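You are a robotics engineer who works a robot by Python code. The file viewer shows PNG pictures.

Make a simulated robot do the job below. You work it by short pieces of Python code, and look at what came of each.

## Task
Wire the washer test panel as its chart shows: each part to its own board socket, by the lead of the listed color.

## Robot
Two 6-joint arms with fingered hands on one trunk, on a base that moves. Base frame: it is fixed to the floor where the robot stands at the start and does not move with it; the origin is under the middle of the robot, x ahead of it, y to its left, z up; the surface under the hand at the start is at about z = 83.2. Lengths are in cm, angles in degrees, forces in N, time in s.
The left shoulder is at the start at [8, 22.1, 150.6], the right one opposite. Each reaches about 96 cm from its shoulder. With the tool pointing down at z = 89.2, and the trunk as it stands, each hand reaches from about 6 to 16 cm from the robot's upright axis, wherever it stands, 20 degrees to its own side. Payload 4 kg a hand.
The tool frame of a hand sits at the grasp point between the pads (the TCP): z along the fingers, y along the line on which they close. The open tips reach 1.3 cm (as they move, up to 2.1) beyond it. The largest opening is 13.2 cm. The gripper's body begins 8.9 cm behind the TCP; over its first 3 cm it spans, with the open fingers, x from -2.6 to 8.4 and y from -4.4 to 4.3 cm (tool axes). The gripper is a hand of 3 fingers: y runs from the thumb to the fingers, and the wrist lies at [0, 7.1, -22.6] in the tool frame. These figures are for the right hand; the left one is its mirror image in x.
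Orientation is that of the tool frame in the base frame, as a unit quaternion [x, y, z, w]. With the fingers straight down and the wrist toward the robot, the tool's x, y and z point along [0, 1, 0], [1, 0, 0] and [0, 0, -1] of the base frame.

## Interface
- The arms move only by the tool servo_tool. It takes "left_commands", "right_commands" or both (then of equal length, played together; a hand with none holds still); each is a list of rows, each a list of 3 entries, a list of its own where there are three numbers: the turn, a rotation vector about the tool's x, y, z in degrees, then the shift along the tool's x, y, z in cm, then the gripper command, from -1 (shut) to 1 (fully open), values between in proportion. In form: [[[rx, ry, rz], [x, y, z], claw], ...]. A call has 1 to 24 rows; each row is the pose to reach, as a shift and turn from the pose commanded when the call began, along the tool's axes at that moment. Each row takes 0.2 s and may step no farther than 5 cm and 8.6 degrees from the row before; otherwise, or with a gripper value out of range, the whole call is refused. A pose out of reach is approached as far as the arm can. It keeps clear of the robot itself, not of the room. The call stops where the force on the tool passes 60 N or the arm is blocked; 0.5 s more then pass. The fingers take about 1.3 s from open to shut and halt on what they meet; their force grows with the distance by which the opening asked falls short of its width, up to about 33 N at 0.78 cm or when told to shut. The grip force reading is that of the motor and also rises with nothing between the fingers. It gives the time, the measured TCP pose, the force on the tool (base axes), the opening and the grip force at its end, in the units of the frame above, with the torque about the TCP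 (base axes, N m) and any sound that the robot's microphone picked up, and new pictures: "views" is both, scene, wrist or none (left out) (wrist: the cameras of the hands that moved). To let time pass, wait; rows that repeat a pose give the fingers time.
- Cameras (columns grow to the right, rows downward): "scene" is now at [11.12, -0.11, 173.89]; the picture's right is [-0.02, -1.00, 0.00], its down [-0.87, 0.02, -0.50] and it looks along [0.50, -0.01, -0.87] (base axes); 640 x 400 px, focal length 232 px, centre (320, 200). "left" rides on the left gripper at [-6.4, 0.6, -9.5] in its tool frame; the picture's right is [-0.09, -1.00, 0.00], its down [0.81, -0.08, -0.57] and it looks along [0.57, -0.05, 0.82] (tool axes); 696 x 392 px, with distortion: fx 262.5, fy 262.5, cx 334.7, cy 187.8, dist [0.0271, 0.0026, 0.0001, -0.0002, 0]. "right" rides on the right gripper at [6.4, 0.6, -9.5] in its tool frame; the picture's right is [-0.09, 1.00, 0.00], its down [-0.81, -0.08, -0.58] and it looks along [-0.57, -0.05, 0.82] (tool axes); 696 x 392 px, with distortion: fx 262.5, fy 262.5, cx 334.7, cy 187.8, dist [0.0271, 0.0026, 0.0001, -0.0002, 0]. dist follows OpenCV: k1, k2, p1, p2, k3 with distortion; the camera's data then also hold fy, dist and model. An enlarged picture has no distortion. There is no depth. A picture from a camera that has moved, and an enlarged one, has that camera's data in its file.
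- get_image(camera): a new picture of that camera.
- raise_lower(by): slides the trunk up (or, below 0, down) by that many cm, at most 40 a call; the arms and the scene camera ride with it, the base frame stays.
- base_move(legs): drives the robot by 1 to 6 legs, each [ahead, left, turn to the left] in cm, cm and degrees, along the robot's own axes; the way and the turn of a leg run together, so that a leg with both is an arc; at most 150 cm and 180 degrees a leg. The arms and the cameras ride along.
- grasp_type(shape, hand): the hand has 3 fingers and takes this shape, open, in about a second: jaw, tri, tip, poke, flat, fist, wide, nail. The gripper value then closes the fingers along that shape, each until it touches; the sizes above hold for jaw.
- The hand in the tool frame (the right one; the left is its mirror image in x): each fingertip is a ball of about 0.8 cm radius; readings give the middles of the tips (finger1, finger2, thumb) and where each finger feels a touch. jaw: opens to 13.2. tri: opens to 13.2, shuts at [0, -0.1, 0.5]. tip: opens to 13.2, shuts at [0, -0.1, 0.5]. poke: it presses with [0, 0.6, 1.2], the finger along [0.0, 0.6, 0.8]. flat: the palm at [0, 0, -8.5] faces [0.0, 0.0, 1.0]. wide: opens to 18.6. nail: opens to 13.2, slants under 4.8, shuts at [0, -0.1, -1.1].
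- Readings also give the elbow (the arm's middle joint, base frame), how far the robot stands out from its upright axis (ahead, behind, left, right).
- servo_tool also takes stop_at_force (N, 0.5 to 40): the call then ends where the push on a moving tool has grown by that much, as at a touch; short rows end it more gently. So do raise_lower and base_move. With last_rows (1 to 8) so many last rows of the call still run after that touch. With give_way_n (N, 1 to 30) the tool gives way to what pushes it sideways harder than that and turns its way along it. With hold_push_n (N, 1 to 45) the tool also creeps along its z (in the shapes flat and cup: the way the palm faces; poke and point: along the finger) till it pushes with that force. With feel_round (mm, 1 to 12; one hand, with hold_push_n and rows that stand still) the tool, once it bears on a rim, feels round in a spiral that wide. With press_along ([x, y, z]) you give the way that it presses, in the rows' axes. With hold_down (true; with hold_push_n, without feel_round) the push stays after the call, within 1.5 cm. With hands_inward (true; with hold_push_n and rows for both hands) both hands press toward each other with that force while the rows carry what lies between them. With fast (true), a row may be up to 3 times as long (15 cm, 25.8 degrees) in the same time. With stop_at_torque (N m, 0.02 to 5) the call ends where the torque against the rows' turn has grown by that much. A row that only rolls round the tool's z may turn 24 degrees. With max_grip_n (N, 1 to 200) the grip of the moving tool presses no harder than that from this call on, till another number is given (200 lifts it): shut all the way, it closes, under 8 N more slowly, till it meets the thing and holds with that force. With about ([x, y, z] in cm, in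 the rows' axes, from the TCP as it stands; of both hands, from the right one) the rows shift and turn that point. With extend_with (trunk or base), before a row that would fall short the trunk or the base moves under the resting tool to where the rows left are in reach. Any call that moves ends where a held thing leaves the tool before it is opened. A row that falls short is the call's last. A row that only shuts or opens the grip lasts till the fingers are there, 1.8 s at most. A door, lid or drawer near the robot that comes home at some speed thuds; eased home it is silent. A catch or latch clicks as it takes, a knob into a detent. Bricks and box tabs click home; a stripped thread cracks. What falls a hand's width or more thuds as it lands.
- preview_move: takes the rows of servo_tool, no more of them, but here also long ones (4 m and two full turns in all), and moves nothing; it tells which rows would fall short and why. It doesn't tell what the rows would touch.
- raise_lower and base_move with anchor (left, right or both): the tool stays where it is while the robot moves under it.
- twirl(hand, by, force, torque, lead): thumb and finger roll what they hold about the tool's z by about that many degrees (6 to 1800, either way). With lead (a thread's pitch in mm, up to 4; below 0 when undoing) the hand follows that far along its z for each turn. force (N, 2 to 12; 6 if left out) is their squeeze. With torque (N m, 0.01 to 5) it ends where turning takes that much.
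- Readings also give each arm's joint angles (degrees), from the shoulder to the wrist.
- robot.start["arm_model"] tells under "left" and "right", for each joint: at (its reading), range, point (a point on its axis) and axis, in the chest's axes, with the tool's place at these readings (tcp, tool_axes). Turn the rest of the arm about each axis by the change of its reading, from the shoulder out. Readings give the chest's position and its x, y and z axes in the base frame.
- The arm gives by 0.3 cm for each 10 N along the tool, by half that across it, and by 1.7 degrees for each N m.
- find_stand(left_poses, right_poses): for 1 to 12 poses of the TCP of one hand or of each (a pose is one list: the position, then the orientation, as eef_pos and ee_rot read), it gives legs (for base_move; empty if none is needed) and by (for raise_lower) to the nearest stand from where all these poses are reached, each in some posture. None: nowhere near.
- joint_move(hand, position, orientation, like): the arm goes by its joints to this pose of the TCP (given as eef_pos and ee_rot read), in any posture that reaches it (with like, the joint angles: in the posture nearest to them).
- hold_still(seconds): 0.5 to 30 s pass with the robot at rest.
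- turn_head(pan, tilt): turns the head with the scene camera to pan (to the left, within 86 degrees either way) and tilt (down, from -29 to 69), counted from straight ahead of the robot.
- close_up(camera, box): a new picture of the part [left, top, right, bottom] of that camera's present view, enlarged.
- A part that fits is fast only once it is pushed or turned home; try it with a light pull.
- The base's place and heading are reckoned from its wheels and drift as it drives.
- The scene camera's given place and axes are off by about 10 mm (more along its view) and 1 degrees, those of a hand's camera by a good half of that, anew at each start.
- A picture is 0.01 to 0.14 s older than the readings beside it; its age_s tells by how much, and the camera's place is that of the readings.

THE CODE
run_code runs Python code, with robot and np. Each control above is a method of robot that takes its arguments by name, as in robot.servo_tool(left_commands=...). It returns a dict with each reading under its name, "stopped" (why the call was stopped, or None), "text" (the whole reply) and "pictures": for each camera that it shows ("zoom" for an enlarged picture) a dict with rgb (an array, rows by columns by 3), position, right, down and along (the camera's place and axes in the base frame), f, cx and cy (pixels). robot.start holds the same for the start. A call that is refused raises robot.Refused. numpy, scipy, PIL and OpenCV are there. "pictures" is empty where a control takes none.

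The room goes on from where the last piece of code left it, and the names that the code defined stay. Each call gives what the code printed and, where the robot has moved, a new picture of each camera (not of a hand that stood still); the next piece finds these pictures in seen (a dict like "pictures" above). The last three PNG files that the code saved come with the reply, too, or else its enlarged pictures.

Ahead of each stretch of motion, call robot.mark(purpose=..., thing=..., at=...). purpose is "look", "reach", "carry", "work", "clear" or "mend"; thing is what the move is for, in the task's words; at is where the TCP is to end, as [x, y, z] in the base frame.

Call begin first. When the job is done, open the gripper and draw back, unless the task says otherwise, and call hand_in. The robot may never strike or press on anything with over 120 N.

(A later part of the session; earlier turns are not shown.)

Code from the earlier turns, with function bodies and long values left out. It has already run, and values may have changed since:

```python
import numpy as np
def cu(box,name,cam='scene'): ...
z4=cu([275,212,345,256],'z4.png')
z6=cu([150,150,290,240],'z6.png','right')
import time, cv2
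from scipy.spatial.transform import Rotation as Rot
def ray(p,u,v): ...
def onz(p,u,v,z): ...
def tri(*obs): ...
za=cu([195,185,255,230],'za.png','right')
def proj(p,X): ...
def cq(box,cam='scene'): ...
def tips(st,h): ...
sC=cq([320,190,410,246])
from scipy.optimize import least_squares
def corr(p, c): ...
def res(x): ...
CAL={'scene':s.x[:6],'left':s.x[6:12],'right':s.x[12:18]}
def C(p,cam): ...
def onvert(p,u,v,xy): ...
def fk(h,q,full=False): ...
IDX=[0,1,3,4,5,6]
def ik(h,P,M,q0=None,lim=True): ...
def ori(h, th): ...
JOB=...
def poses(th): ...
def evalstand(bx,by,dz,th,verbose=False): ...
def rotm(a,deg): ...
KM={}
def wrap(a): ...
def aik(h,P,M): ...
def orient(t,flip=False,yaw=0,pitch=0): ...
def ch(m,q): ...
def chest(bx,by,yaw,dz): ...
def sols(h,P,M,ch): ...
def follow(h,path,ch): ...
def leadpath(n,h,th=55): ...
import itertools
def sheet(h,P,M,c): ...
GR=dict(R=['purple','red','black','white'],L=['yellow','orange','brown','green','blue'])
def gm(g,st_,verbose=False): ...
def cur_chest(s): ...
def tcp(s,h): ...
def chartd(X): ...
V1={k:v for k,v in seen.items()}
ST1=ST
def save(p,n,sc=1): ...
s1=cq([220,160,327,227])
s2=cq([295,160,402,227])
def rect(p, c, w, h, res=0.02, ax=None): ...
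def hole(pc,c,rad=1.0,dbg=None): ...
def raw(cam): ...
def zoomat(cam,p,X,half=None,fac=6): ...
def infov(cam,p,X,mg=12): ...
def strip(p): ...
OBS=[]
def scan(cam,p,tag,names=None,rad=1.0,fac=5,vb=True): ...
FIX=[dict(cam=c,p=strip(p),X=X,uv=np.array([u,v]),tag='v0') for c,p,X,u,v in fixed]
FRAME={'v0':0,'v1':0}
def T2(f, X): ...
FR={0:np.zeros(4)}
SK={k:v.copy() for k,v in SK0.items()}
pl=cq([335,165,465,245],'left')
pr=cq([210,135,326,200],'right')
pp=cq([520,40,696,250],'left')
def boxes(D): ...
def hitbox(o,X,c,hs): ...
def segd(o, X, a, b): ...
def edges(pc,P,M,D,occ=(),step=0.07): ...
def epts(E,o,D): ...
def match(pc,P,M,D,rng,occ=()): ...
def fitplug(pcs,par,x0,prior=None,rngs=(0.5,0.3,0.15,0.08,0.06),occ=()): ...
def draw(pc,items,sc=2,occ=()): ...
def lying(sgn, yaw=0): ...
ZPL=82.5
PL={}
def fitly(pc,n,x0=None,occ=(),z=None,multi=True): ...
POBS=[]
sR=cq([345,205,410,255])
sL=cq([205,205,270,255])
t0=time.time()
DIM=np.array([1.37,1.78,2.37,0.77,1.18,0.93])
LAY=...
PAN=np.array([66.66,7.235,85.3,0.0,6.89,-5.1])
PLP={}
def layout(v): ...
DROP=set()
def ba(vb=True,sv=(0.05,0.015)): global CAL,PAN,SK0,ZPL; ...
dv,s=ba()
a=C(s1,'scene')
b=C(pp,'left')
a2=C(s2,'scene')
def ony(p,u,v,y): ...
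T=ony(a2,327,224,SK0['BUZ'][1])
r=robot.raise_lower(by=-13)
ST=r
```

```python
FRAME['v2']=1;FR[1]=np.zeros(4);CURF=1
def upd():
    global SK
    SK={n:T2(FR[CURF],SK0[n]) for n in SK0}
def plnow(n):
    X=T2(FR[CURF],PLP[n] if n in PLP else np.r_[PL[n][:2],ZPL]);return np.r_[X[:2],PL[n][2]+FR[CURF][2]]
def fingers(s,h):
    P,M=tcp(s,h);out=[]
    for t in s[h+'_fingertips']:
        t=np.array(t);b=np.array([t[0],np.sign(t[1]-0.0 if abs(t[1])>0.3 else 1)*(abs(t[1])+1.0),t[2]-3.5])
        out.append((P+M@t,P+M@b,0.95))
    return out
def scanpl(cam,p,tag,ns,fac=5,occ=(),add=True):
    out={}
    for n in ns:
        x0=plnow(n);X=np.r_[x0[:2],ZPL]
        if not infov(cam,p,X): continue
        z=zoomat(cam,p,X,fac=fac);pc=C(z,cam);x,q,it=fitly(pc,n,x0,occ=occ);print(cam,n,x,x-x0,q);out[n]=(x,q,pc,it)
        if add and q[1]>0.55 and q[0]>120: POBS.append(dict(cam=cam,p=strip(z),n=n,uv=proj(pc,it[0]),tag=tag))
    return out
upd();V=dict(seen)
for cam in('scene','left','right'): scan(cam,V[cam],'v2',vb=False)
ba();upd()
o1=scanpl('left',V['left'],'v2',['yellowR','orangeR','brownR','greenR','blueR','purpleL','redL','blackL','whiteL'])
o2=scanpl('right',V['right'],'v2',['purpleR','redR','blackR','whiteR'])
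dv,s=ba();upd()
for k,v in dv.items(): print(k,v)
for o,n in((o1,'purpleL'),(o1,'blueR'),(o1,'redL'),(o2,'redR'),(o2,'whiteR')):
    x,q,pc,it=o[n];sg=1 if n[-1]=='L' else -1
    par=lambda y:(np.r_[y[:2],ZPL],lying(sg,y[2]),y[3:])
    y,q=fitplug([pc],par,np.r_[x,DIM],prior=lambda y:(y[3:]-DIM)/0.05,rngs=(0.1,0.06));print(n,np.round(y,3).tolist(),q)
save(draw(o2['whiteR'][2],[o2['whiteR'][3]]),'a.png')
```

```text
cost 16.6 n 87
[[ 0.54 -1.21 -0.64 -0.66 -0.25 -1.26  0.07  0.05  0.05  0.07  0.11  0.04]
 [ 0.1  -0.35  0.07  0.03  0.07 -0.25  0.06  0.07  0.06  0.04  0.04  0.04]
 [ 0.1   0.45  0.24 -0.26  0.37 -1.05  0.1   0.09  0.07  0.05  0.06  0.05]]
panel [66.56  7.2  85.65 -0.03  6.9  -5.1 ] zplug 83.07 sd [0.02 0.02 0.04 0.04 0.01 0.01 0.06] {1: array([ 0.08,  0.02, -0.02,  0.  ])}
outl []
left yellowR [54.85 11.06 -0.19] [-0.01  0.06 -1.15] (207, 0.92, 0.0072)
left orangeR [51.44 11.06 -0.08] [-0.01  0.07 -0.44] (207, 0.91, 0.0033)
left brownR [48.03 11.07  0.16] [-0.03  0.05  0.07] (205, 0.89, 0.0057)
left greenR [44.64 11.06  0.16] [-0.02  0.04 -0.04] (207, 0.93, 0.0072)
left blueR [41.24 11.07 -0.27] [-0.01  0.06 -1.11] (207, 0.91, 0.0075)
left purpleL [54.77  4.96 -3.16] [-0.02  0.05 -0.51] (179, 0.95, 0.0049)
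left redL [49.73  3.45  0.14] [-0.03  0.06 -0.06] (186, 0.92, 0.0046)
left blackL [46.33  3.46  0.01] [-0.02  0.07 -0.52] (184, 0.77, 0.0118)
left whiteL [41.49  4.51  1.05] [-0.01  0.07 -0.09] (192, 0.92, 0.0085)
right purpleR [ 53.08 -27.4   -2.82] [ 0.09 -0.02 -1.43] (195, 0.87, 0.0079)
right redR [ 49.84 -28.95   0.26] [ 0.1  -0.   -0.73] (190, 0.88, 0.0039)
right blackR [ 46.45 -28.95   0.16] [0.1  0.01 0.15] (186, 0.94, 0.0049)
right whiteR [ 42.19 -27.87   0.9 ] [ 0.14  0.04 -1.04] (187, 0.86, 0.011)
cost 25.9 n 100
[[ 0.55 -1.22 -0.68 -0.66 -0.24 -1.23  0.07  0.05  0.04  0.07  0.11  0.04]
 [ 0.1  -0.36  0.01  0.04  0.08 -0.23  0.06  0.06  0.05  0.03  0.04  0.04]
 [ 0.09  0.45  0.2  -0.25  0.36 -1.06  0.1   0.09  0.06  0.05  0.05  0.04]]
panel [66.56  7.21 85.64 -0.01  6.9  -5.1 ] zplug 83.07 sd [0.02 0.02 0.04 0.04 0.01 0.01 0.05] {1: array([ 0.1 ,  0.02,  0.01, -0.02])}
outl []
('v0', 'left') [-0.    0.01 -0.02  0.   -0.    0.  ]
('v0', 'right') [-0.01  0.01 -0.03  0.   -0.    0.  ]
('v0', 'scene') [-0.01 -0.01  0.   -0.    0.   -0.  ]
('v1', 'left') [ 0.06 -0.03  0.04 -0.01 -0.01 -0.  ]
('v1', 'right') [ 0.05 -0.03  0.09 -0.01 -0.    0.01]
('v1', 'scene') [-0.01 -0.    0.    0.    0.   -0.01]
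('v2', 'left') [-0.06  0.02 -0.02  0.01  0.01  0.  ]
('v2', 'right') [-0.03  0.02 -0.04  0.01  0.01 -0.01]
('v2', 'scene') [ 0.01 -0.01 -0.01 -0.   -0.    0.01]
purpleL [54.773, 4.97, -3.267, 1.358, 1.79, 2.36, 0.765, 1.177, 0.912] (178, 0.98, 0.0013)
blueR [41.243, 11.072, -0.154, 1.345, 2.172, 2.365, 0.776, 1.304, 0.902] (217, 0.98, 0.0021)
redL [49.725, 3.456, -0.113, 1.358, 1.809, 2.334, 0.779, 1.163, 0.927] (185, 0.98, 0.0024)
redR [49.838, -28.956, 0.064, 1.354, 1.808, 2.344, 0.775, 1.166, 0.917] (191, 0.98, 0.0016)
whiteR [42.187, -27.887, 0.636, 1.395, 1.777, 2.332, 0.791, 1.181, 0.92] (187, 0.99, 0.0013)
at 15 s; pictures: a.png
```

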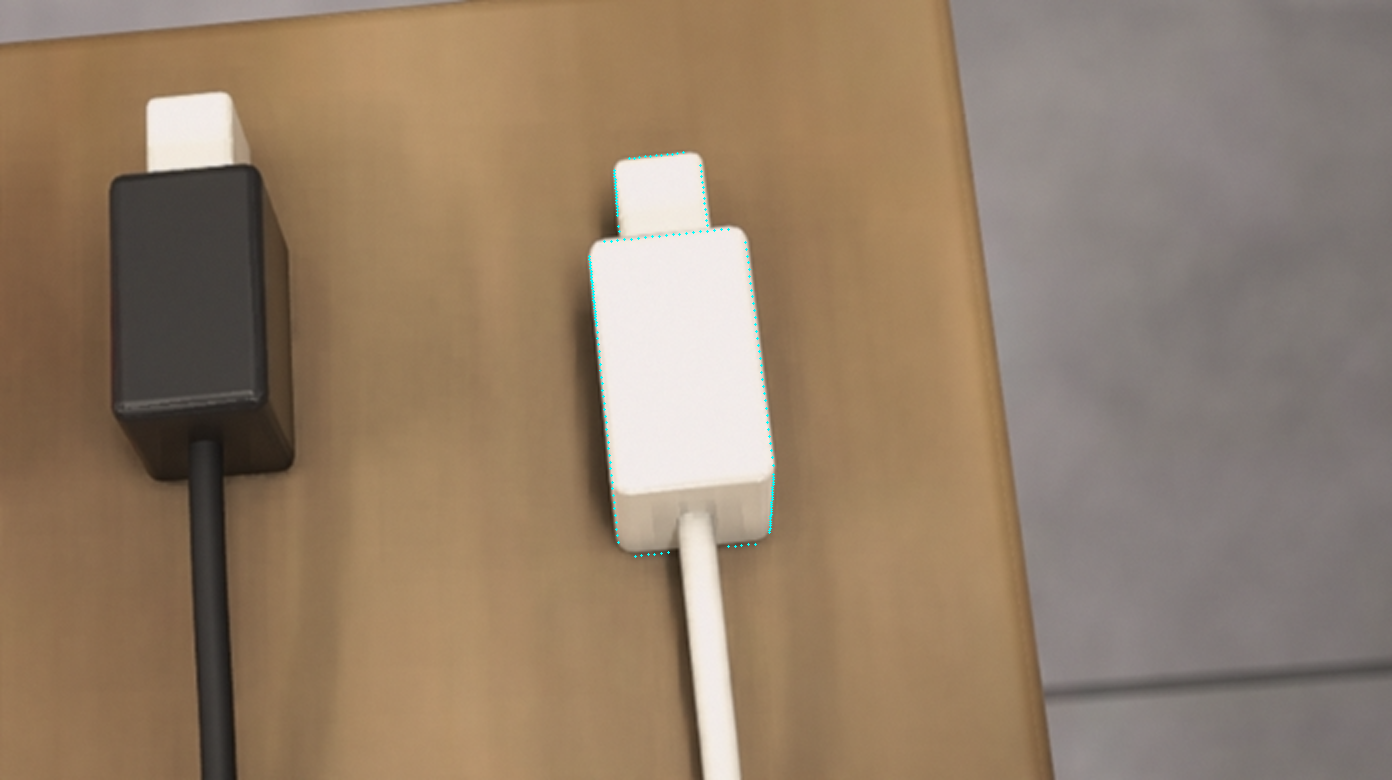

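```python
DIM=np.array([1.36,1.79,2.345,0.775,1.17,0.92])
from scipy.spatial.transform import Slerp
def gv(w): return float(np.clip(2*w/13.2-1,-1,1))
GRIP={'left':1.0,'right':1.0}
def torows(h,poses,ref=None):
    P0,M0=tcp(ST,h) if ref is None else ref;rows=[]
    for P,M,g in poses:
        rows.append([[float(a) for a in np.degrees(Rot.from_matrix(M0.T@M).as_rotvec())],[float(a) for a in M0.T@(np.array(P)-P0)],float(g)])
    return rows
def ease(n): 
    s=np.arange(1,n+1)/n;return 0.5*s+0.5*(0.5-0.5*np.cos(np.pi*s))
def line(h,P1,M1,g=None,n=None,frm=None,v=2.5,w=6):
    P0,M0=tcp(ST,h) if frm is None else frm[:2];g=GRIP[h] if g is None else g
    rv=Rot.from_matrix(M0.T@M1).as_rotvec()
    if n is None: n=max(1,int(np.ceil(max(np.linalg.norm(P1-P0)/v,np.degrees(np.linalg.norm(rv))/w))))
    return [(P0+(np.array(P1)-P0)*s,M0@Rot.from_rotvec(rv*s).as_matrix(),g) for s in ease(n)]
def brief(r,hs=('left','right')):
    print('t',r['t'],'stopped',r['stopped'])
    for h in hs:
        P,M=tcp(r,h)
        print(' ',h,P,'F',r[h+'_contact_force'],'T',r[h+'_ft_torque'],'w',r[h+'_gripper_width'],'gf',r[h+'_gripper_force'],'q',r[h+'_joint angles'])
    std=('t:','left_','right_','trunk','robot x','stands','chest','head')
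    for l in r['text'].split('\n'):
        if not l.startswith(std) or 'touch' in l: print('  >',l)
def run(left=None,right=None,views='none',vb=True,**kw):
    global ST
    cmd={}
    n=max(len(left or []),len(right or []))
    for h,ps in(('left',left),('right',right)):
        if ps:
            ps=list(ps)+[ps[-1]]*(n-len(ps));cmd[h+'_commands']=torows(h,ps);GRIP[h]=ps[-1][2]
    r=robot.servo_tool(views=views,**cmd,**kw);ST=r
    if vb: brief(r,[h for h in('left','right') if h+'_commands' in cmd])
    for h,ps in(('left',left),('right',right)):
        if ps and vb:
            P,M=tcp(r,h);print('  err',h,P-ps[-1][0],np.degrees(Rot.from_matrix(M@ps[-1][1].T).as_rotvec()))
    return r
def mark(purpose,thing,at): robot.mark(purpose=purpose,thing=thing,at=[round(float(a),1) for a in at])
mark('reach','white lead',[42.2,-26.6,88])
ST=robot.grasp_type(shape='tip',hand='left')
r=run(right=line('right',np.array([42.2,-26.6,88]),orient(-55,True),gv(2.6),n=6))
print(r['right_fingertips'])
```

```text
t 17.5 stopped None
  right [ 42.26 -26.57  87.89] F [0.4, 0.6, 0.5] T [0.02, -0.02, 0.0] w 3.01 gf 0.0 q [-47.4, -12.9, 0.0, 110.5, -64.3, -95.0, -161.8]
  > right joints allow a turn about the tool's z of: [50.0, -10.0]
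  err right [ 0.06  0.03 -0.11] [-0.02 -0.   -0.18]
[[1.16, 2.32, 0.53], [-1.28, 2.31, 0.54], [-0.02, -2.24, 0.32]]
at 17 s; pictures: scene, right
```

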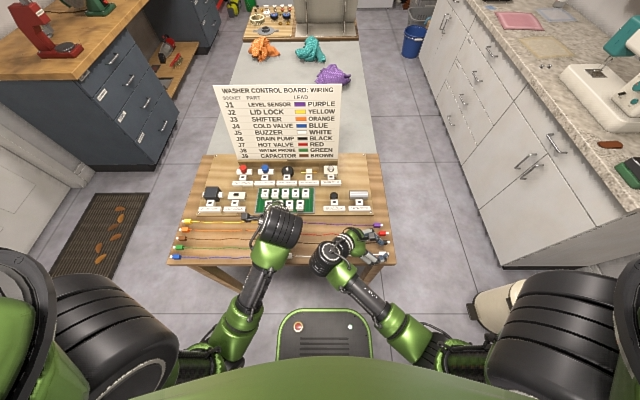

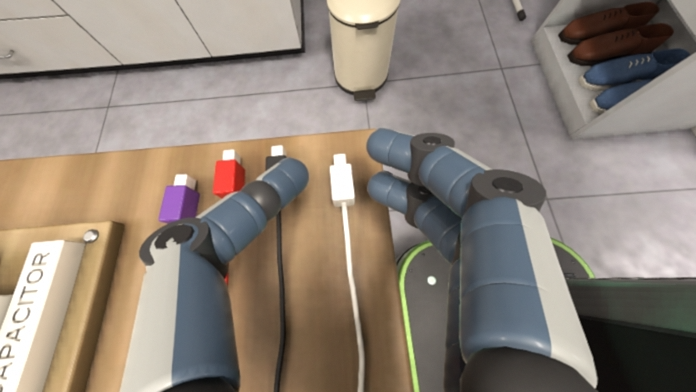

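```python
V=dict(seen);pR=V['right']
f1=cq([120,120,360,300],'right');f2=cq([350,110,590,290],'right')
save(f1,'a.png',2);save(f2,'b.png',2)
sS=cq([325,215,405,275]);save(sS,'c.png',2)
Pt,Mt=tcp(ST,'right')
def intool(p,u,v,x):
    o,d=ray(C(p,'right'),u,v);o=Mt.T@(o-Pt);d=Mt.T@d;return o+d*(x-o[0])/d[0]
print('cam in tool',Mt.T@(C(pR,'right')['position']-Pt))
for t in ST['right_fingertips']: print(t,proj(C(f1,'right'),Pt+Mt@np.array(t))*2,proj(C(f2,'right'),Pt+Mt@np.array(t))*2)
```

```text
cam in tool [  6.77   0.39 -10.6 ]
[1.16, 2.32, 0.53] [1315.75  109.32] [339.35 152.52]
[-1.28, 2.31, 0.54] [1311.06  294.09] [334.66 337.29]
[-0.02, -2.24, 0.32] [913.4 246.7] [-63.  289.9]
at 17 s; pictures: a.png, b.png, c.png
```

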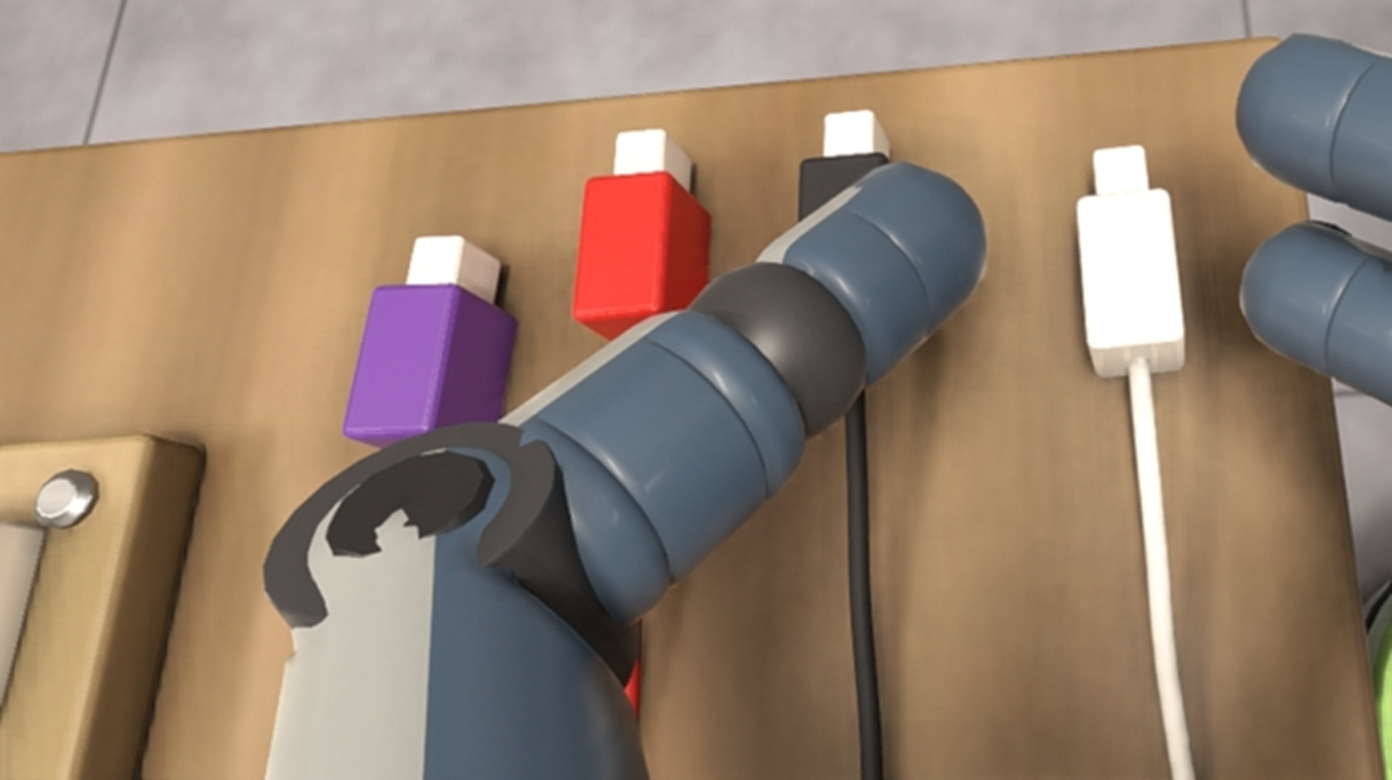

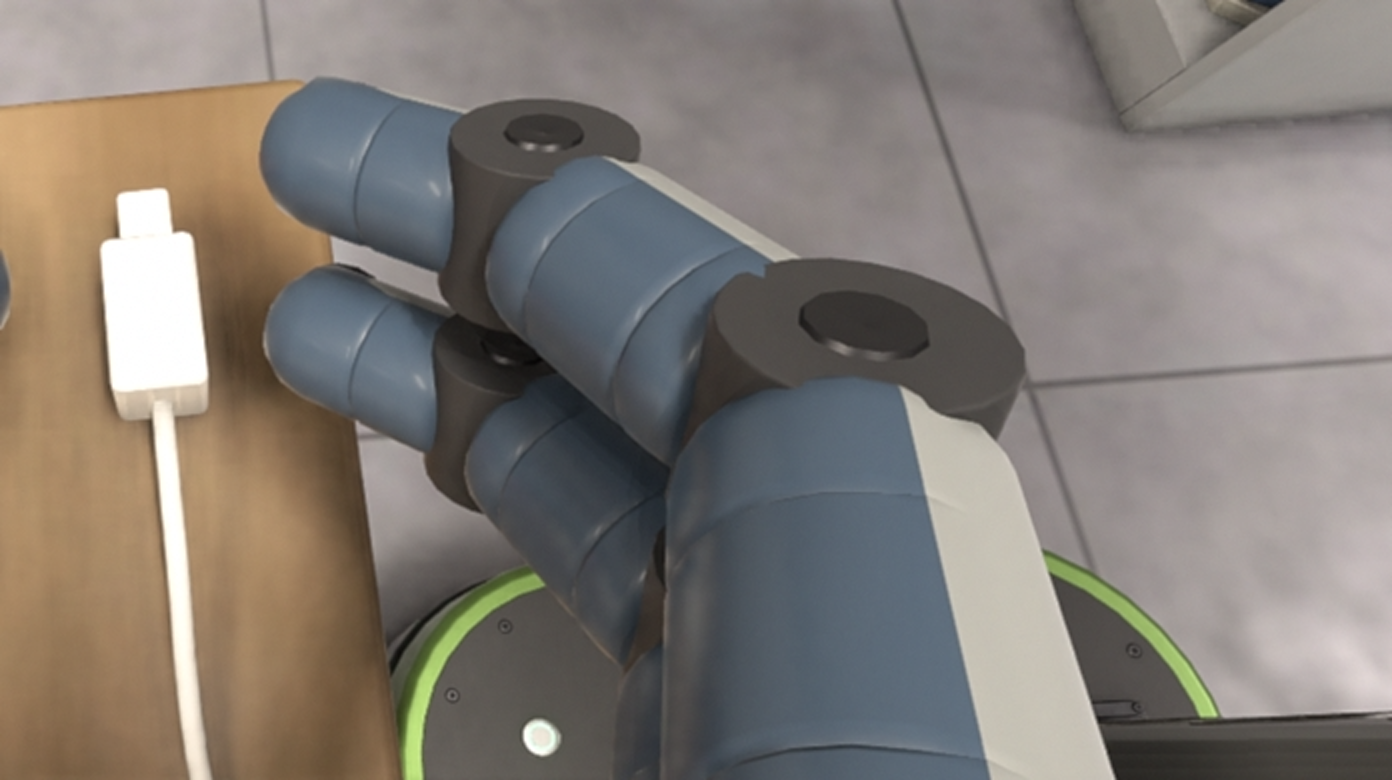

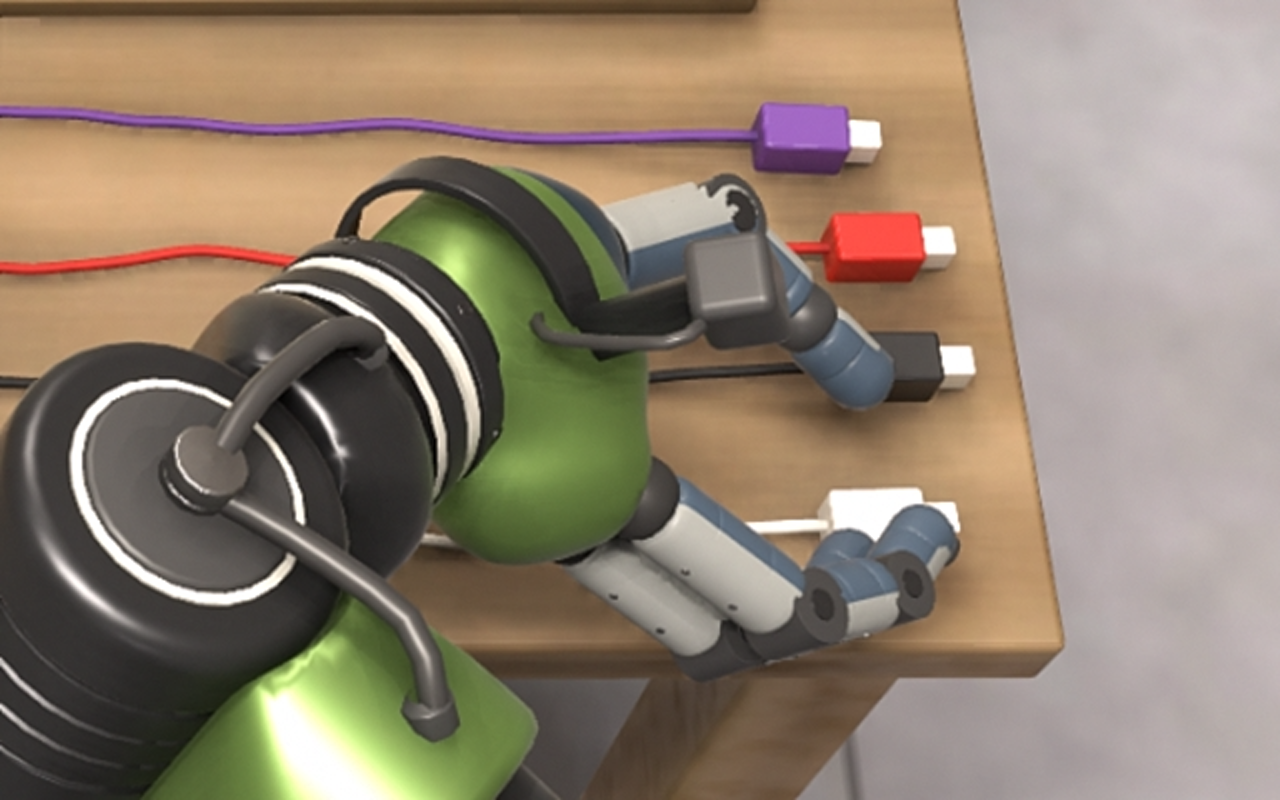

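```python
print('thumb DIP',intool(f1,389,175,0),'thumb knuckle',intool(f1,206,250,1.1),intool(f1,206,250,1.25))
print('f1 DIP',intool(f2,271.5,65.5,2.05),'f1 PIP',intool(f2,432,161,2.25),intool(f2,432,161,2.4))
print('f2 DIP',intool(f2,254,174,-0.4))
print('radii', intool(f2,226,70,2.05),intool(f2,320,72,2.05),'|',intool(f2,356,155,2.25),intool(f2,511,180,2.25))
print('open: f1 DIP',intool(pR,0,0,0) is None)
p=V1['right'];Pt,Mt=tcp(ST1,'right')
print('open f1 DIP',intool(p,530,139,2.05),'PIP',intool(p,559,193,2.25),'thumb DIP',intool(p,178,207,0),'knuckle',intool(p,140,245,1.1))
Pt,Mt=tcp(ST,'right')
print('thumb base',tri((C(sS,'scene'),308,122),(C(pR,'right'),178,391)))
for nm,q,x in(('thumb base',(616,245),0),('f1 base',(648,497),1.2),('f1 PIP',(822,604),2.25),('f1 DIP',(912,582),2.05),('th kn',(740,207),1.1),('th DIP',(805,318),0),('th tip',(856,372),0)):
    o,d=ray(C(sS,'scene'),q[0]/2,q[1]/2);o=Mt.T@(o-Pt);d=Mt.T@d;print(nm,o+d*(x-o[0])/d[0])
```

```text
thumb DIP [ 0.   -3.4  -1.47] thumb knuckle [ 1.1  -5.22 -4.47] [ 1.25 -5.07 -4.63]
f1 DIP [ 2.05  3.85 -1.16] f1 PIP [ 2.25  4.78 -4.64] [ 2.4   4.64 -4.83]
f2 DIP [-0.4   3.81 -1.11]
radii [ 2.05  3.04 -1.18] [ 2.05  4.56 -1.57] | [ 2.25  3.94 -4.38] [ 2.25  5.44 -5.13]
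open: f1 DIP False
open f1 DIP [ 2.05  7.25 -1.55] PIP [ 2.25  5.88 -4.99] thumb DIP [ 0.   -7.12 -1.31] knuckle [ 1.1  -6.2  -4.64]
thumb base (array([ 45.51, -20.07,  93.5 ]), [0.05, 0.05])
thumb base [ 0.   -3.76 -7.65]
f1 base [ 1.2   2.96 -8.63]
f1 PIP [ 2.25  4.96 -4.52]
f1 DIP [ 2.05  3.83 -1.12]
th kn [ 1.1  -5.17 -4.38]
th DIP [ 0.   -3.32 -1.29]
th tip [ 0.   -2.24  0.33]
at 17 s; pictures: none, as the robot has not moved
```

```python
def gframe(h,T=(0,-1.3,0.33),F=(-1.22,1.3,0.5)):
    T=np.array(T,float);F=np.array(F,float)
    if h=='left': T=T*[-1,1,1];F=F*[-1,1,1]
    n=(F-T)/np.linalg.norm(F-T);z=np.array([0,0,1.])-n*n[2];z/=np.linalg.norm(z)
    return (T+F)/2,np.stack([np.cross(n,z),n,z],1)
GF={h:gframe(h) for h in('left','right')}
SG={'left':1,'right':-1}
def gpose(h,Pp,t,yaw=0,pitch=0):
    # pinch centre Pp, tilt t (>0 = fingers point outward)
    c,G=GF[h];M=orient(SG[h]*t,True,yaw,pitch)@G.T
    return np.array(Pp,float)-M@c,M
TH=58
def leadpath(n,h,th=TH):
    sl,sr,x,yl,yr=JOB[n];s=SG[h];pn=n+('L' if s>0 else 'R')
    p0=np.r_[plnow(pn)[:2],83.1]-[0,0.6*s,0];p1=SK[sl if s>0 else sr]+[0,0,1.8]
    return [gpose(h,p0,th)]+[gpose(h,p0+(p1-p0)*a+[0,0,6],th-90*a) for a in np.linspace(0,1,7)]+[gpose(h,p1,th-90)]
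LP={(n,h):leadpath(n,h) for n in JOB for h in('left','right')}
c=cur_chest(ST)
for n in GR['R']:
    for h in('left','right'):
        p=LP[n,h];s=''
        for P,M in(p[0],p[4],p[-1]):
            o=sols(h,P,M,c)
            if o[0][1] is None: s+=' FAR %.1f |'%o[0][2]
            else: s+=' '+str(o[0][1][[0,1,3]].round().astype(int))+' '.join('%s m%d'%(a[1][4:].round().astype(int),a[0]) for a in o)+' |'
        print(n[:3],h[0],s,'direct',round(follow(h,p,c)[0]))
```

```text
pur l  [-38  11  81][131  86  -2] m29 [-49 -86 178] m-5 | [ -9  10 110][  0 -86 160] m11 [-180   86  -20] m-15 | [19 19 81][-126   78  -34] m36 [ 54 -78 146] m26 | direct -6
pur r  [-32   2  91][132  82  -8] m31 [-48 -82 172] m0 | [-27  20  95][ -9 -83 177] m-4 [171  83  -3] m-6 | [-22  34  57][-143   43   -9] m16 [ 37 -43 171] m0 | direct -10
red l  [-44   6  86][131  91   1] m24 [ -49  -91 -179] m-7 | [ -3  10 109][  3 -86 155] m16 [-177   86  -25] m-12 | [26 38 49][-122   77  -49] m11 [ 58 -77 131] m11 | direct -57
red r  [-33  -3  97][132  83  -8] m31 [-48 -83 172] m0 | [-31  10 108][168  88   0] m-4 [ -12  -88 -180] m-7 | [-30  16  85][-156   48    8] m8 [  24  -48 -172] m0 | direct -20
bla l  [-47   2  91][131  94   2] m21 [ -49  -94 -178] m-5 | [  5  -1 122][  8 -90 148] m23 [-172   90  -32] m-8 | [41 29 65][-122   94  -51] m21 [ 58 -94 129] m21 | direct -59
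bla r  [-36  -8 101][132  85  -6] m29 [-48 -85 174] m-2 | [-35  10 109][166  89   3] m-2 [ -14  -89 -177] m-4 | [-34  19  80][-159   45   12] m4 [  21  -45 -168] m3 | direct -24
whi l  [-52  -4  97][131  98   5] m17 [ -49  -98 -175] m-3 | [-23   4 117][ -7 -89 172] m0 [173  89  -8] m-8 | [ 0 14 87][-134   65  -21] m30 [ 46 -65 159] m12 | direct -29
whi r  [-42 -12 105][131  90  -2] m25 [-49 -90 178] m-6 | [-21  -1 122][ -6 -89 170] m1 [174  89 -10] m-9 | [-4  6 97][-137   64  -16] m27 [ 43 -64 164] m7 | direct -6
at 17 s; pictures: none, as the robot has not moved
```

```python
def neg(h,P,M,c,sh):
    # q6<0 branch; q7 taken on winding sh (+1/-1)
    o=sols(h,P,M,c)
    if o[0][1] is None: return o[0][0],None
    q=[a[1] for a in o if a[1][5]<0][0].copy();q[6]=q[6]%360 if sh>0 else q[6]%360-360
    rg=KM[h]['rg'];m=np.minimum(q-rg[:,0],rg[:,1]-q)[IDX].min()
    return min(m,3*o[0][2],-q[5]-10),q
def lm(n,h,c,sh,idx=(0,1,-2,-1)): return min(neg(h,*LP[n,h][i],c,sh)[0] for i in idx)
t0=time.time()
for g,sl,sr,bys in(('R',1,-1,(-30,-25,-20,-15,-10)),('L',-1,1,(20,25,30,35,40,45))):
    out=[]
    for bx,by,dz in itertools.product((4,8,12,16),bys,(-10,-15,-20,-25,-30)):
        c=chest(bx,by,0,dz);ms=[(lm(n,'left',c,sl),lm(n,'right',c,sr)) for n in GR[g]]
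        out.append((np.sort(np.min(ms,1))[1],bx,by,dz,np.round(ms).astype(int).tolist()))
    out.sort(key=lambda o:-o[0]);print(g);[print(' ',o) for o in out[:5]]
print('sheet + for both, pick stand')
for n,by in(('white',-11.6),('purple',-11.6),('blue',27.2),('yellow',27.2)):
    for bx in(0,5,10):
        print(n,bx,[(dz,[int(lm(n,h,chest(bx,by,0,dz),1,(0,1))) for h in('left','right')]) for dz in(-15,-20,-25,-30,-35)])
print('sheet + for both, insert stand')
for n in('purple','white','green','black','red'):
    by=(SK[JOB[n][0]][1]+SK[JOB[n][1]][1])/2
    for bx in(0,5,10):
        print(n,bx,[(dz,[int(lm(n,h,chest(bx,by,0,dz),1,(-1,-2))) for h in('left','right')]) for dz in(-15,-20,-25,-30,-35)])
print(time.time()-t0)
```

```text
R
  (np.float64(-5.417043593504594), 16, -30, -15, [[10, -4], [-1, -4], [-5, -2], [0, -6]])
  (np.float64(-7.871012687567145), 12, -25, -10, [[5, -8], [-6, -3], [-6, -1], [-8, -2]])
  (np.float64(-7.888048298334837), 16, -25, -15, [[9, -8], [2, -7], [-2, -5], [-9, -5]])
  (np.float64(-7.916739087910251), 16, -30, -10, [[10, 1], [-8, 3], [-12, 4], [-6, 0]])
  (np.float64(-7.9978291400890384), 16, -25, -10, [[3, -1], [-4, -1], [-8, 2], [-15, 0]])
L
  (np.float64(-6.395445531762306), 16, 45, -15, [[-6, 15], [-4, -2], [-2, -7], [-3, 4], [-6, -2]])
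  (np.float64(-7.224802165721691), 12, 40, -10, [[-5, 4], [-3, -7], [-2, -7], [0, -4], [-7, -9]])
  (np.float64(-8.824444810979024), 16, 45, -10, [[1, 8], [3, -9], [4, -13], [3, -2], [-1, -8]])
  (np.float64(-9.724279748964186), 12, 45, -15, [[-7, 17], [-6, -10], [-4, -12], [-3, 7], [-2, 5]])
  (np.float64(-9.817505746259457), 16, 40, -15, [[-10, 8], [-8, 5], [-6, 1], [-4, -4], [-6, -10]])
sheet + for both, pick stand
white 0 [(-15, [-2, -2]), (-20, [3, 3]), (-25, [6, 7]), (-30, [1, 2]), (-35, [-3, -2])]
white 5 [(-15, [-6, -5]), (-20, [0, 0]), (-25, [2, 2]), (-30, [-2, -2]), (-35, [-7, -6])]
white 10 [(-15, [-10, -10]), (-20, [-4, -3]), (-25, [-2, -1]), (-30, [-7, -6]), (-35, [-11, -10])]
purple 0 [(-15, [1, 0]), (-20, [7, 6]), (-25, [13, 12]), (-30, [12, 10]), (-35, [7, 5])]
purple 5 [(-15, [0, 0]), (-20, [6, 5]), (-25, [12, 11]), (-30, [8, 6]), (-35, [3, 1])]
purple 10 [(-15, [0, -2]), (-20, [5, 3]), (-25, [9, 7]), (-30, [4, 2]), (-35, [0, -2])]
blue 0 [(-15, [-2, -2]), (-20, [3, 3]), (-25, [6, 6]), (-30, [1, 1]), (-35, [-3, -3])]
blue 5 [(-15, [-6, -6]), (-20, [0, 0]), (-25, [2, 2]), (-30, [-2, -2]), (-35, [-7, -7])]
blue 10 [(-15, [-11, -11]), (-20, [-4, -4]), (-25, [-2, -2]), (-30, [-7, -7]), (-35, [-11, -11])]
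yellow 0 [(-15, [0, 0]), (-20, [7, 6]), (-25, [12, 12]), (-30, [12, 12]), (-35, [7, 7])]
yellow 5 [(-15, [0, 0]), (-20, [6, 6]), (-25, [12, 12]), (-30, [8, 8]), (-35, [3, 3])]
yellow 10 [(-15, [0, -1]), (-20, [5, 5]), (-25, [9, 9]), (-30, [4, 4]), (-35, [0, 0])]
sheet + for both, insert stand
purple 0 [(-15, [4, 10]), (-20, [0, 5]), (-25, [-5, 0]), (-30, [-9, -3]), (-35, [-13, -7])]
purple 5 [(-15, [1, 5]), (-20, [-3, 0]), (-25, [-8, -3]), (-30, [-12, -7]), (-35, [-16, -11])]
purple 10 [(-15, [0, 2]), (-20, [-6, -2]), (-25, [-11, -7]), (-30, [-15, -11]), (-35, [-20, -15])]
white 0 [(-15, [5, 2]), (-20, [0, -2]), (-25, [-4, -7]), (-30, [-8, -11]), (-35, [-12, -16])]
white 5 [(-15, [2, 0]), (-20, [-2, -5]), (-25, [-7, -10]), (-30, [-11, -14]), (-35, [-16, -19])]
white 10 [(-15, [0, -1]), (-20, [-4, -6]), (-25, [-9, -12]), (-30, [-14, -17]), (-35, [-19, -22])]
green 0 [(-15, [0, 10]), (-20, [-4, 4]), (-25, [-8, 0]), (-30, [-13, -3]), (-35, [-17, -7])]
green 5 [(-15, [-1, 5]), (-20, [-6, 0]), (-25, [-11, -4]), (-30, [-16, -8]), (-35, [-20, -11])]
green 10 [(-15, [-3, 1]), (-20, [-8, -3]), (-25, [-13, -7]), (-30, [-18, -11]), (-35, [-24, -15])]
black 0 [(-15, [7, 7]), (-20, [1, 1]), (-25, [-3, -3]), (-30, [-8, -8]), (-35, [-12, -13])]
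black 5 [(-15, [5, 5]), (-20, [0, 0]), (-25, [-5, -5]), (-30, [-11, -11]), (-35, [-16, -16])]
black 10 [(-15, [4, 4]), (-20, [-1, -1]), (-25, [-7, -7]), (-30, [-13, -13]), (-35, [-19, -19])]
red 0 [(-15, [13, 4]), (-20, [8, 0]), (-25, [3, -5]), (-30, [-1, -10]), (-35, [-4, -15])]
red 5 [(-15, [8, 2]), (-20, [3, -3]), (-25, [-1, -8]), (-30, [-5, -13]), (-35, [-9, -18])]
red 10 [(-15, [5, 1]), (-20, [0, -4]), (-25, [-4, -10]), (-30, [-9, -16]), (-35, [-13, -21])]
5.3455870151519775
at 17 s; pictures: none, as the robot has not moved
```

```python
def anyb(h,P,M,c,sh):
    o=sols(h,P,M,c)
    if o[0][1] is None: return o[0][0],None
    best=(-99,None);rg=KM[h]['rg']
    for a in o:
        for d5,d7 in((0,0),(360*sh,0),(0,360*sh)):
            q=a[1]+[0,0,0,0,d5,0,d7]
            if not 40<sh*(q[4]+q[6])<320: continue
            m=min(np.minimum(q-rg[:,0],rg[:,1]-q)[IDX].min(),3*a[2],abs(q[5])-10)
            if m>best[0]: best=(m,q)
    return best
def lm(n,h,c,sh,idx=(0,1,-2,-1)): return min(anyb(h,*LP[n,h][i],c,sh)[0] for i in idx)
t0=time.time()
for g,bys in(('R',(-20,-15,-10,-5,0,5)),('L',(10,15,20,25,30,35))):
    tab={}
    for bx,by,dz in itertools.product((6,10,14,18),bys,(0,-4,-8,-12,-16)):
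        c=chest(bx,by,0,dz)
        tab[bx,by,dz]={(h,sh):[lm(n,h,c,sh) for n in GR[g]] for h in('left','right') for sh in(1,-1)}
    for sl,sr in itertools.product((1,-1),(1,-1)):
        out=sorted([(round(float(min(v['left',sl]+v['right',sr])),1),k) for k,v in tab.items()],reverse=True)
        k=out[0][1];print(g,sl,sr,out[:5],np.round(tab[k]['left',sl]),np.round(tab[k]['right',sr]))
print(time.time()-t0)
```

```text
R 1 1 [(-2.2, (6, 5, -4)), (-3.5, (14, 5, 0)), (-3.5, (6, 0, 0)), (-3.6, (10, 5, 0)), (-5.3, (10, 5, -4))] [-1.  3.  8.  5.] [ 9.  2. -2. 24.]
R 1 -1 [(4.5, (18, -15, 0)), (3.3, (18, -20, -4)), (2.0, (18, -10, 0)), (0.5, (18, -15, -4)), (-1.1, (14, -10, 0))] [29.  4.  6. 18.] [ 6.  7. 11. 13.]
R -1 1 [(-2.2, (6, 5, -4)), (-3.5, (14, 5, 0)), (-3.5, (6, 0, 0)), (-3.6, (10, 5, 0)), (-5.3, (10, 5, -4))] [-1.  3.  8. 10.] [ 9.  2. -2. 24.]
R -1 -1 [(2.0, (18, -10, 0)), (-1.1, (14, -10, 0)), (-1.6, (18, -15, 0)), (-2.1, (18, -5, 0)), (-3.1, (18, -10, -4))] [ 2.  8. 11. 14.] [ 2.  4.  8. 15.]
L 1 1 [(-2.8, (6, 10, -4)), (-3.9, (6, 15, 0)), (-4.2, (14, 10, 0)), (-5.4, (10, 10, 0)), (-5.9, (10, 10, -4))] [23.  8. -3.  2. 11.] [-3.  2.  7. 11. 14.]
L 1 -1 [(-2.8, (6, 10, -4)), (-3.9, (6, 15, 0)), (-4.2, (14, 10, 0)), (-5.4, (10, 10, 0)), (-5.9, (10, 10, -4))] [23.  8. -3.  2. 11.] [-3.  2.  7.  9. 10.]
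L -1 1 [(3.2, (18, 30, 0)), (1.7, (18, 35, -4)), (-0.7, (18, 25, 0)), (-2.0, (18, 30, -4)), (-3.5, (18, 35, -8))] [ 3.  6.  9. 13. 13.] [31.  4.  5. 15. 17.]
L -1 -1 [(-0.7, (18, 25, 0)), (-0.8, (18, 30, 0)), (-3.5, (14, 25, 0)), (-3.6, (14, 30, 0)), (-5.2, (18, 20, 0))] [-1.  3.  6.  6. 16.] [ 3.  6.  9. 13. 13.]
11.650408506393433
at 17 s; pictures: none, as the robot has not moved
```

```python
def lm(n,h,c,idx): return min(neg(h,*LP[n,h][i],c,1)[0] for i in idx)
t0=time.time()
for n in('white','black','purple'):
    out=[]
    for bx,dz in itertools.product((-12,-8,-4,0,4),(-20,-24,-28,-32,-36)):
        c=chest(bx,-12,0,dz);out.append((round(float(min(lm(n,h,c,(0,1)) for h in SG)),1),bx,dz))
    print('pick',n,sorted(out,reverse=True)[:8])
for n in JOB:
    out=[];by0=(SK[JOB[n][0]][1]+SK[JOB[n][1]][1])/2
    for bx,dy,dz in itertools.product((-4,0,4,8,12,16),(-4,-2,0,2,4),(0,-4,-8,-12,-16)):
        c=chest(bx,by0+dy,0,dz);out.append((round(float(min(lm(n,h,c,(-1,-2)) for h in SG)),1),bx,round(by0+dy),dz))
    print('ins',n,sorted(out,reverse=True)[:6])
print(time.time()-t0)
```

```text
pick white [(13.1, -12, -28), (11.3, -12, -24), (11.0, -8, -24), (10.1, -4, -24), (10.0, -8, -28), (9.2, -12, -32), (7.9, 0, -24), (6.9, -4, -28)]
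pick black [(15.0, -12, -28), (13.4, -8, -28), (13.0, -12, -32), (10.9, -8, -24), (10.7, -4, -24), (10.6, -12, -24), (10.2, -4, -28), (9.9, 0, -24)]
pick purple [(16.8, -12, -32), (15.9, -12, -36), (15.5, -8, -32), (15.1, -4, -28), (14.2, -8, -28), (12.7, -12, -28), (12.3, 0, -28), (11.9, -8, -36)]
ins purple [(17.0, 12, 11, 0), (16.6, 12, 9, 0), (16.2, 16, 9, 0), (16.1, 12, 7, 0), (15.9, 16, 11, 0), (14.9, 12, 13, 0)]
ins yellow [(20.4, 8, 19, 0), (20.2, 8, 17, 0), (19.9, 12, 19, 0), (19.8, 16, 19, 0), (18.5, 12, 17, 0), (18.3, 8, 21, 0)]
ins orange [(21.6, 16, -2, 0), (21.1, 16, -4, 0), (19.4, 16, 0, 0), (19.2, 16, -6, 0), (17.2, 12, -4, -4), (17.1, 16, 2, 0)]
ins blue [(18.8, 16, 12, 0), (18.7, 16, 10, 0), (17.1, 12, 10, 0), (17.1, 12, 8, 0), (17.0, 12, 12, 0), (16.8, 16, 14, 0)]
ins white [(18.4, 8, -4, 0), (18.2, 8, -6, 0), (17.4, 12, -6, 0), (17.1, 16, -6, 0), (16.5, 12, -4, 0), (16.5, 8, -2, 0)]
ins black [(25.0, 4, 24, 0), (24.5, 16, 24, 0), (24.1, 8, 24, 0), (23.9, 12, 24, 0), (23.4, 4, 26, 0), (23.2, 4, 22, 0)]
ins red [(20.5, 16, 17, 0), (20.3, 16, 19, 0), (18.3, 16, 21, 0), (17.8, 16, 15, 0), (17.1, 12, 19, 0), (17.1, 12, 17, 0)]
ins green [(16.5, 12, 0, 0), (16.0, 12, -2, 0), (15.7, 16, 0, 0), (15.0, 12, 2, 0), (14.4, 16, 2, 0), (13.9, 8, -2, -4)]
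ins brown [(25.1, 4, -10, 0), (24.4, 16, -10, 0), (24.1, 8, -10, 0), (23.9, 12, -10, 0), (23.3, 4, -8, 0), (23.3, 4, -12, 0)]
3.3399248123168945
at 17 s; pictures: none, as the robot has not moved
```

```python
def handcaps(h,w=2.0):
    s=1 if h=='right' else -1;k=(w-3.0)/10.2
    def mix(a,b): return np.array(a)+(np.array(b)-np.array(a))*k
    th=[np.array([0,-(w/2+.75),.33]),mix([0,-3.35,-1.4],[0,-7.12,-1.31]),mix([0,-5.2,-4.45],[0,-6.2,-4.64]),np.array([0,-3.5,-8.5])]
    caps=[(th[0],th[1],.82,'t1'),(th[1],th[2],1.0,'t2'),(th[2],th[3],1.25,'t3')]
    for x,nm in((1.18,'u'),(-1.22,'l')):
        f=[np.array([x,w/2+.8,.53]),mix([x,3.83,-1.13],[x,7.25,-1.55]),mix([x,4.85,-4.6],[x,5.88,-4.99]),np.array([x,2.9,-8.6])]
        caps+=[(f[0],f[1],.82,nm+'1'),(f[1],f[2],1.0,nm+'2'),(f[2],f[3],1.15,nm+'3')]
    caps+=[(np.array([0,-1.6,-11.3]),np.array([0,1.6,-11.3]),3.0,'palm'),(np.array([0,0,-13.]),np.array([0,2.6,-17.2]),3.9,'hand'),(np.array([0,2.6,-17.2]),np.array([0,7.1,-22.6]),4.0,'flange'),
      (np.array([3,.5,-13.]),np.array([7.2,.5,-11.2]),0.8,'brk'),(np.array([7.2,.5,-11.2]),np.array([7.3,.5,-11.3]),1.8,'cam')]
    return [(a*[s,1,1],b*[s,1,1],r,n) for a,b,r,n in caps]
def armcaps(h,q,c,w=2.0):
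    P,M,pts,axs=fk(h,q,True);T=lambda X:c[0]+c[1]@X
    caps=[(T(P+M@a),T(P+M@b),r,n) for a,b,r,n in handcaps(h,w)]
    W=pts[5];ax=axs[5];E=pts[3];f0=W-axs[4]/np.linalg.norm(axs[4])*np.sign(axs[4]@(W-E))*28
    caps+=[(T(W-ax*1.8),T(W+ax*1.8),4.9,'wrist'),(T(f0),T(W),3.9,'fore'),(T(pts[1]),T(E),6,'upper')]
    return caps
def capd(A,B):
    s=np.linspace(0,1,7)[:,None]
    PA=np.array([a+(b-a)*s for a,b,_,_ in A]);PB=np.array([a+(b-a)*s for a,b,_,_ in B])
    D=np.linalg.norm(PA[:,None,:,None]-PB[None,:,None,:],axis=-1).min((2,3))-np.array([a[2] for a in A])[:,None]-np.array([b[2] for b in B])[None]
    i,j=np.unravel_index(D.argmin(),D.shape);return round(float(D[i,j]),1),A[i][3],B[j][3]
def lowest(caps): 
    v=[(min(a[2],b[2])-r,n) for a,b,r,n in caps if max(a[0],b[0])+r>38 and n not in('upper',)];return min(v) if v else (99,'')
c0=cur_chest(ST);cP=chest(0,-11.5,0,-24);off=cP[0]-c0[0]
tg={'left':gpose('left',[43,5,93],-5),'right':gpose('right',[42.2,-25.5,90],TH)}
Q1={}
for h in tg:
    m,Q1[h]=neg(h,*tg[h],cP,1);print(h,m,Q1[h],tg[h][0]-off)
Q0={h:np.array(ST[h+'_joint angles']) for h in tg}
for h,oq,w,ow in(('left',Q0['right'],13.2,3),('right',Q1['left'],3,13.2)):
    oh='left' if h=='right' else 'right'
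    for a in np.linspace(0,1,11):
        q=Q0[h]+(Q1[h]-Q0[h])*a;A=armcaps(h,q,c0,w)
        print(h,round(a,1),c0[0]+fk(h,q)[0],lowest(A),capd(A,armcaps(oh,oq,c0,ow)))
```

```text
left 1.2736422847974893 [   0.06    5.85    0.    139.94   21.34 -109.95  170.73] [ 49.71   9.29 104.45]
right 6.292914361801422 [ -41.66    6.89    0.    116.1   -52.77 -108.71  155.05] [ 48.91 -21.74 101.78]
left 0.0 [43.7   9.14 96.21] (np.float64(95.05368796709283), 't1') (6.6, 'wrist', 'wrist')
left 0.1 [45.39  3.2  95.93] (np.float64(94.35873452330742), 'u1') (2.4, 'l2', 'wrist')
left 0.2 [49.2  -1.31 98.45] (np.float64(95.81290337293646), 't1') (2.5, 'u1', 'flange')
left 0.3 [ 54.08  -2.68 102.58] (np.float64(97.40428371166433), 'fore') (6.5, 'cam', 'wrist')
left 0.4 [ 58.57  -0.48 106.61] (np.float64(97.64353081685988), 'fore') (7.2, 'cam', 'wrist')
left 0.5 [ 61.36   4.29 109.04] (np.float64(97.92044255407521), 'fore') (11.7, 'fore', 'wrist')
left 0.6 [ 61.71   9.71 109.2 ] (np.float64(98.2346718924178), 'fore') (12.2, 'fore', 'wrist')
left 0.7 [ 59.73  13.73 107.51] (np.float64(98.5858331742812), 'fore') (12.6, 'fore', 'wrist')
left 0.8 [ 56.23  14.98 105.2 ] (np.float64(98.97350268028924), 'fore') (13.0, 'fore', 'wrist')
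left 0.9 [ 52.47  13.21 103.8 ] (np.float64(99.39721922926802), 'fore') (13.5, 'fore', 'wrist')
left 1.0 [ 49.71   9.32 104.43] (np.float64(99.85648481259099), 'fore') (13.9, 'upper', 'wrist')
right 0.0 [ 41.97 -26.52  88.16] (np.float64(85.99940623471397), 'l1') (13.9, 'wrist', 'upper')
right 0.1 [ 43.77 -21.93  85.59] (np.float64(83.06825715190791), 'l1') (13.2, 'wrist', 'fore')
right 0.2 [ 47.54 -17.03  85.43] (np.float64(83.21331621694928), 'u1') (12.5, 'wrist', 'l1')
right 0.3 [ 52.32 -13.34  88.  ] (np.float64(85.6111724640896), 'u1') (11.5, 'wrist', 'l1')
right 0.4 [ 56.77 -11.97  92.69] (np.float64(90.82253693950699), 'u1') (10.8, 'wrist', 'l2')
right 0.5 [ 59.65 -13.18  98.2 ] (np.float64(94.0008212888021), 'cam') (10.0, 'wrist', 'l2')
right 0.6 [ 60.2  -16.34 102.99] (np.float64(95.10043826199174), 'fore') (9.3, 'wrist', 'l3')
right 0.7 [ 58.43 -20.13 105.86] (np.float64(95.55339416132306), 'fore') (8.7, 'wrist', 'l3')
right 0.8 [ 55.11 -23.   106.27] (np.float64(96.05252413231392), 'fore') (8.0, 'wrist', 'hand')
right 0.9 [ 51.49 -23.73 104.56] (np.float64(96.59698353984176), 'fore') (6.9, 'wrist', 'hand')
right 1.0 [ 48.94 -21.84 101.79] (np.float64(97.18587294952391), 'fore') (6.1, 'wrist', 'hand')
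at 17 s; pictures: none, as the robot has not moved
```

```python
for stand in((0,-11.5,0,-24),(-4,-11.5,0,-24),(-2,-11.5,0,-21)):
  cP=chest(*stand);print(stand)
  mB,qB=neg('right',*gpose('right',[42.2,-27.3,83.1],TH),cP,1);mB2,qB2=neg('right',*gpose('right',[42.2,-25,86.1],TH),cP,1);print('B',mB,mB2,qB)
  for P in([41.5,2.5,86],[46,2,86],[41.5,2,89]):
    s=''
    for t in(30,20,10,0,-10,-20):
        m,q=neg('left',*gpose('left',P,t),cP,1)
        s+=' t%d m%d %s|'%(t,m,min(capd(armcaps('left',q,cP),armcaps('right',qq,cP)) for qq in(qB,qB2))[:1])
    print(P,s)
```

```text
(0, -11.5, 0, -24)
B 9.095125308425793 9.986792856447593 [ -39.63    1.31    0.    110.48  -49.85 -100.29  162.9 ]
[41.5, 2.5, 86]  t30 m6 (-5.3,)| t20 m5 (-2.9,)| t10 m3 (-0.6,)| t0 m2 (1.7,)| t-10 m3 (3.8,)| t-20 m3 (5.9,)|
[46, 2, 86]  t30 m8 (-4.6,)| t20 m6 (-1.8,)| t10 m4 (1.3,)| t0 m3 (3.9,)| t-10 m2 (5.9,)| t-20 m3 (7.7,)|
[41.5, 2, 89]  t30 m6 (-4.1,)| t20 m5 (-2.0,)| t10 m3 (-0.3,)| t0 m1 (1.5,)| t-10 m0 (3.4,)| t-20 m0 (5.4,)|
(-4, -11.5, 0, -24)
B 10.599205766874405 12.399661604650646 [-36.07   5.97   0.   104.94 -48.77 -97.2  161.4 ]
[41.5, 2.5, 86]  t30 m8 (-5.3,)| t20 m6 (-2.9,)| t10 m5 (-0.6,)| t0 m3 (1.7,)| t-10 m3 (3.8,)| t-20 m3 (5.8,)|
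[46, 2, 86]  t30 m9 (-4.6,)| t20 m7 (-1.8,)| t10 m5 (1.3,)| t0 m4 (3.9,)| t-10 m3 (5.8,)| t-20 m3 (7.6,)|
[41.5, 2, 89]  t30 m8 (-4.1,)| t20 m7 (-2.1,)| t10 m4 (-0.4,)| t0 m2 (1.5,)| t-10 m0 (3.4,)| t-20 m0 (5.3,)|
(-2, -11.5, 0, -21)
B 6.164173869039132 8.024535154610533 [-37.78   2.6    0.   103.86 -48.83 -95.49 165.84]
[41.5, 2.5, 86]  t30 m5 (-5.3,)| t20 m4 (-2.8,)| t10 m4 (-0.5,)| t0 m4 (1.8,)| t-10 m5 (3.9,)| t-20 m7 (6.0,)|
[46, 2, 86]  t30 m7 (-4.3,)| t20 m6 (-1.9,)| t10 m5 (1.2,)| t0 m4 (4.0,)| t-10 m5 (6.0,)| t-20 m6 (7.7,)|
[41.5, 2, 89]  t30 m7 (-4.2,)| t20 m5 (-2.0,)| t10 m3 (-0.2,)| t0 m2 (1.6,)| t-10 m2 (3.5,)| t-20 m3 (5.4,)|
at 17 s; pictures: none, as the robot has not moved
```

```python
c0=cur_chest(ST);cP=chest(-2,-11.5,0,-23);off=cP[0]-c0[0];print(off)
tg={'left':gpose('left',[43,18,90],50),'right':gpose('right',[42.2,-24.5,89],TH)}
for h in tg:
    m,Q1[h]=neg(h,*tg[h],cP,1);print(h,m,Q1[h],tg[h][0]-off)
print(capd(armcaps('left',Q1['left'],cP,13),armcaps('right',Q1['right'],cP)))
Pl=np.array([43,-26.6,95.]);m,qr=neg('right',Pl,orient(-55,True),c0,-1);print(m,qr)
for h,q0,oq,w,ow in(('left',Q0['left'],Q0['right'],13.2,3),('right',qr,Q1['left'],3,13.2)):
    oh='left' if h=='right' else 'right';v=[]
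    for a in np.linspace(0,1,21):
        q=q0+(Q1[h]-q0)*a;A=armcaps(h,q,c0,w);v.append((lowest(A)[0],capd(A,armcaps(oh,oq,c0,ow))[0]))
    print(h,np.min(v,0))
```

```text
[ -8.43  -3.71 -10.1 ]
left 18.70779457462004 [-14.21  -0.68   0.   127.71 -33.93 -96.29 141.42] [ 51.71  21.76 100.78]
right 9.40000415281709 [ -40.85    8.63    0.    110.19  -51.47 -105.6   158.05] [ 50.91 -20.74  99.78]
(-2.4, 'wrist', 'wrist')
-1.4902070300308878 [ -45.64  -10.58    0.    119.95  -65.27  -98.41 -173.49]
left [93.43  3.7 ]
right [88.19 -2.4 ]
at 17 s; pictures: none, as the robot has not moved
```

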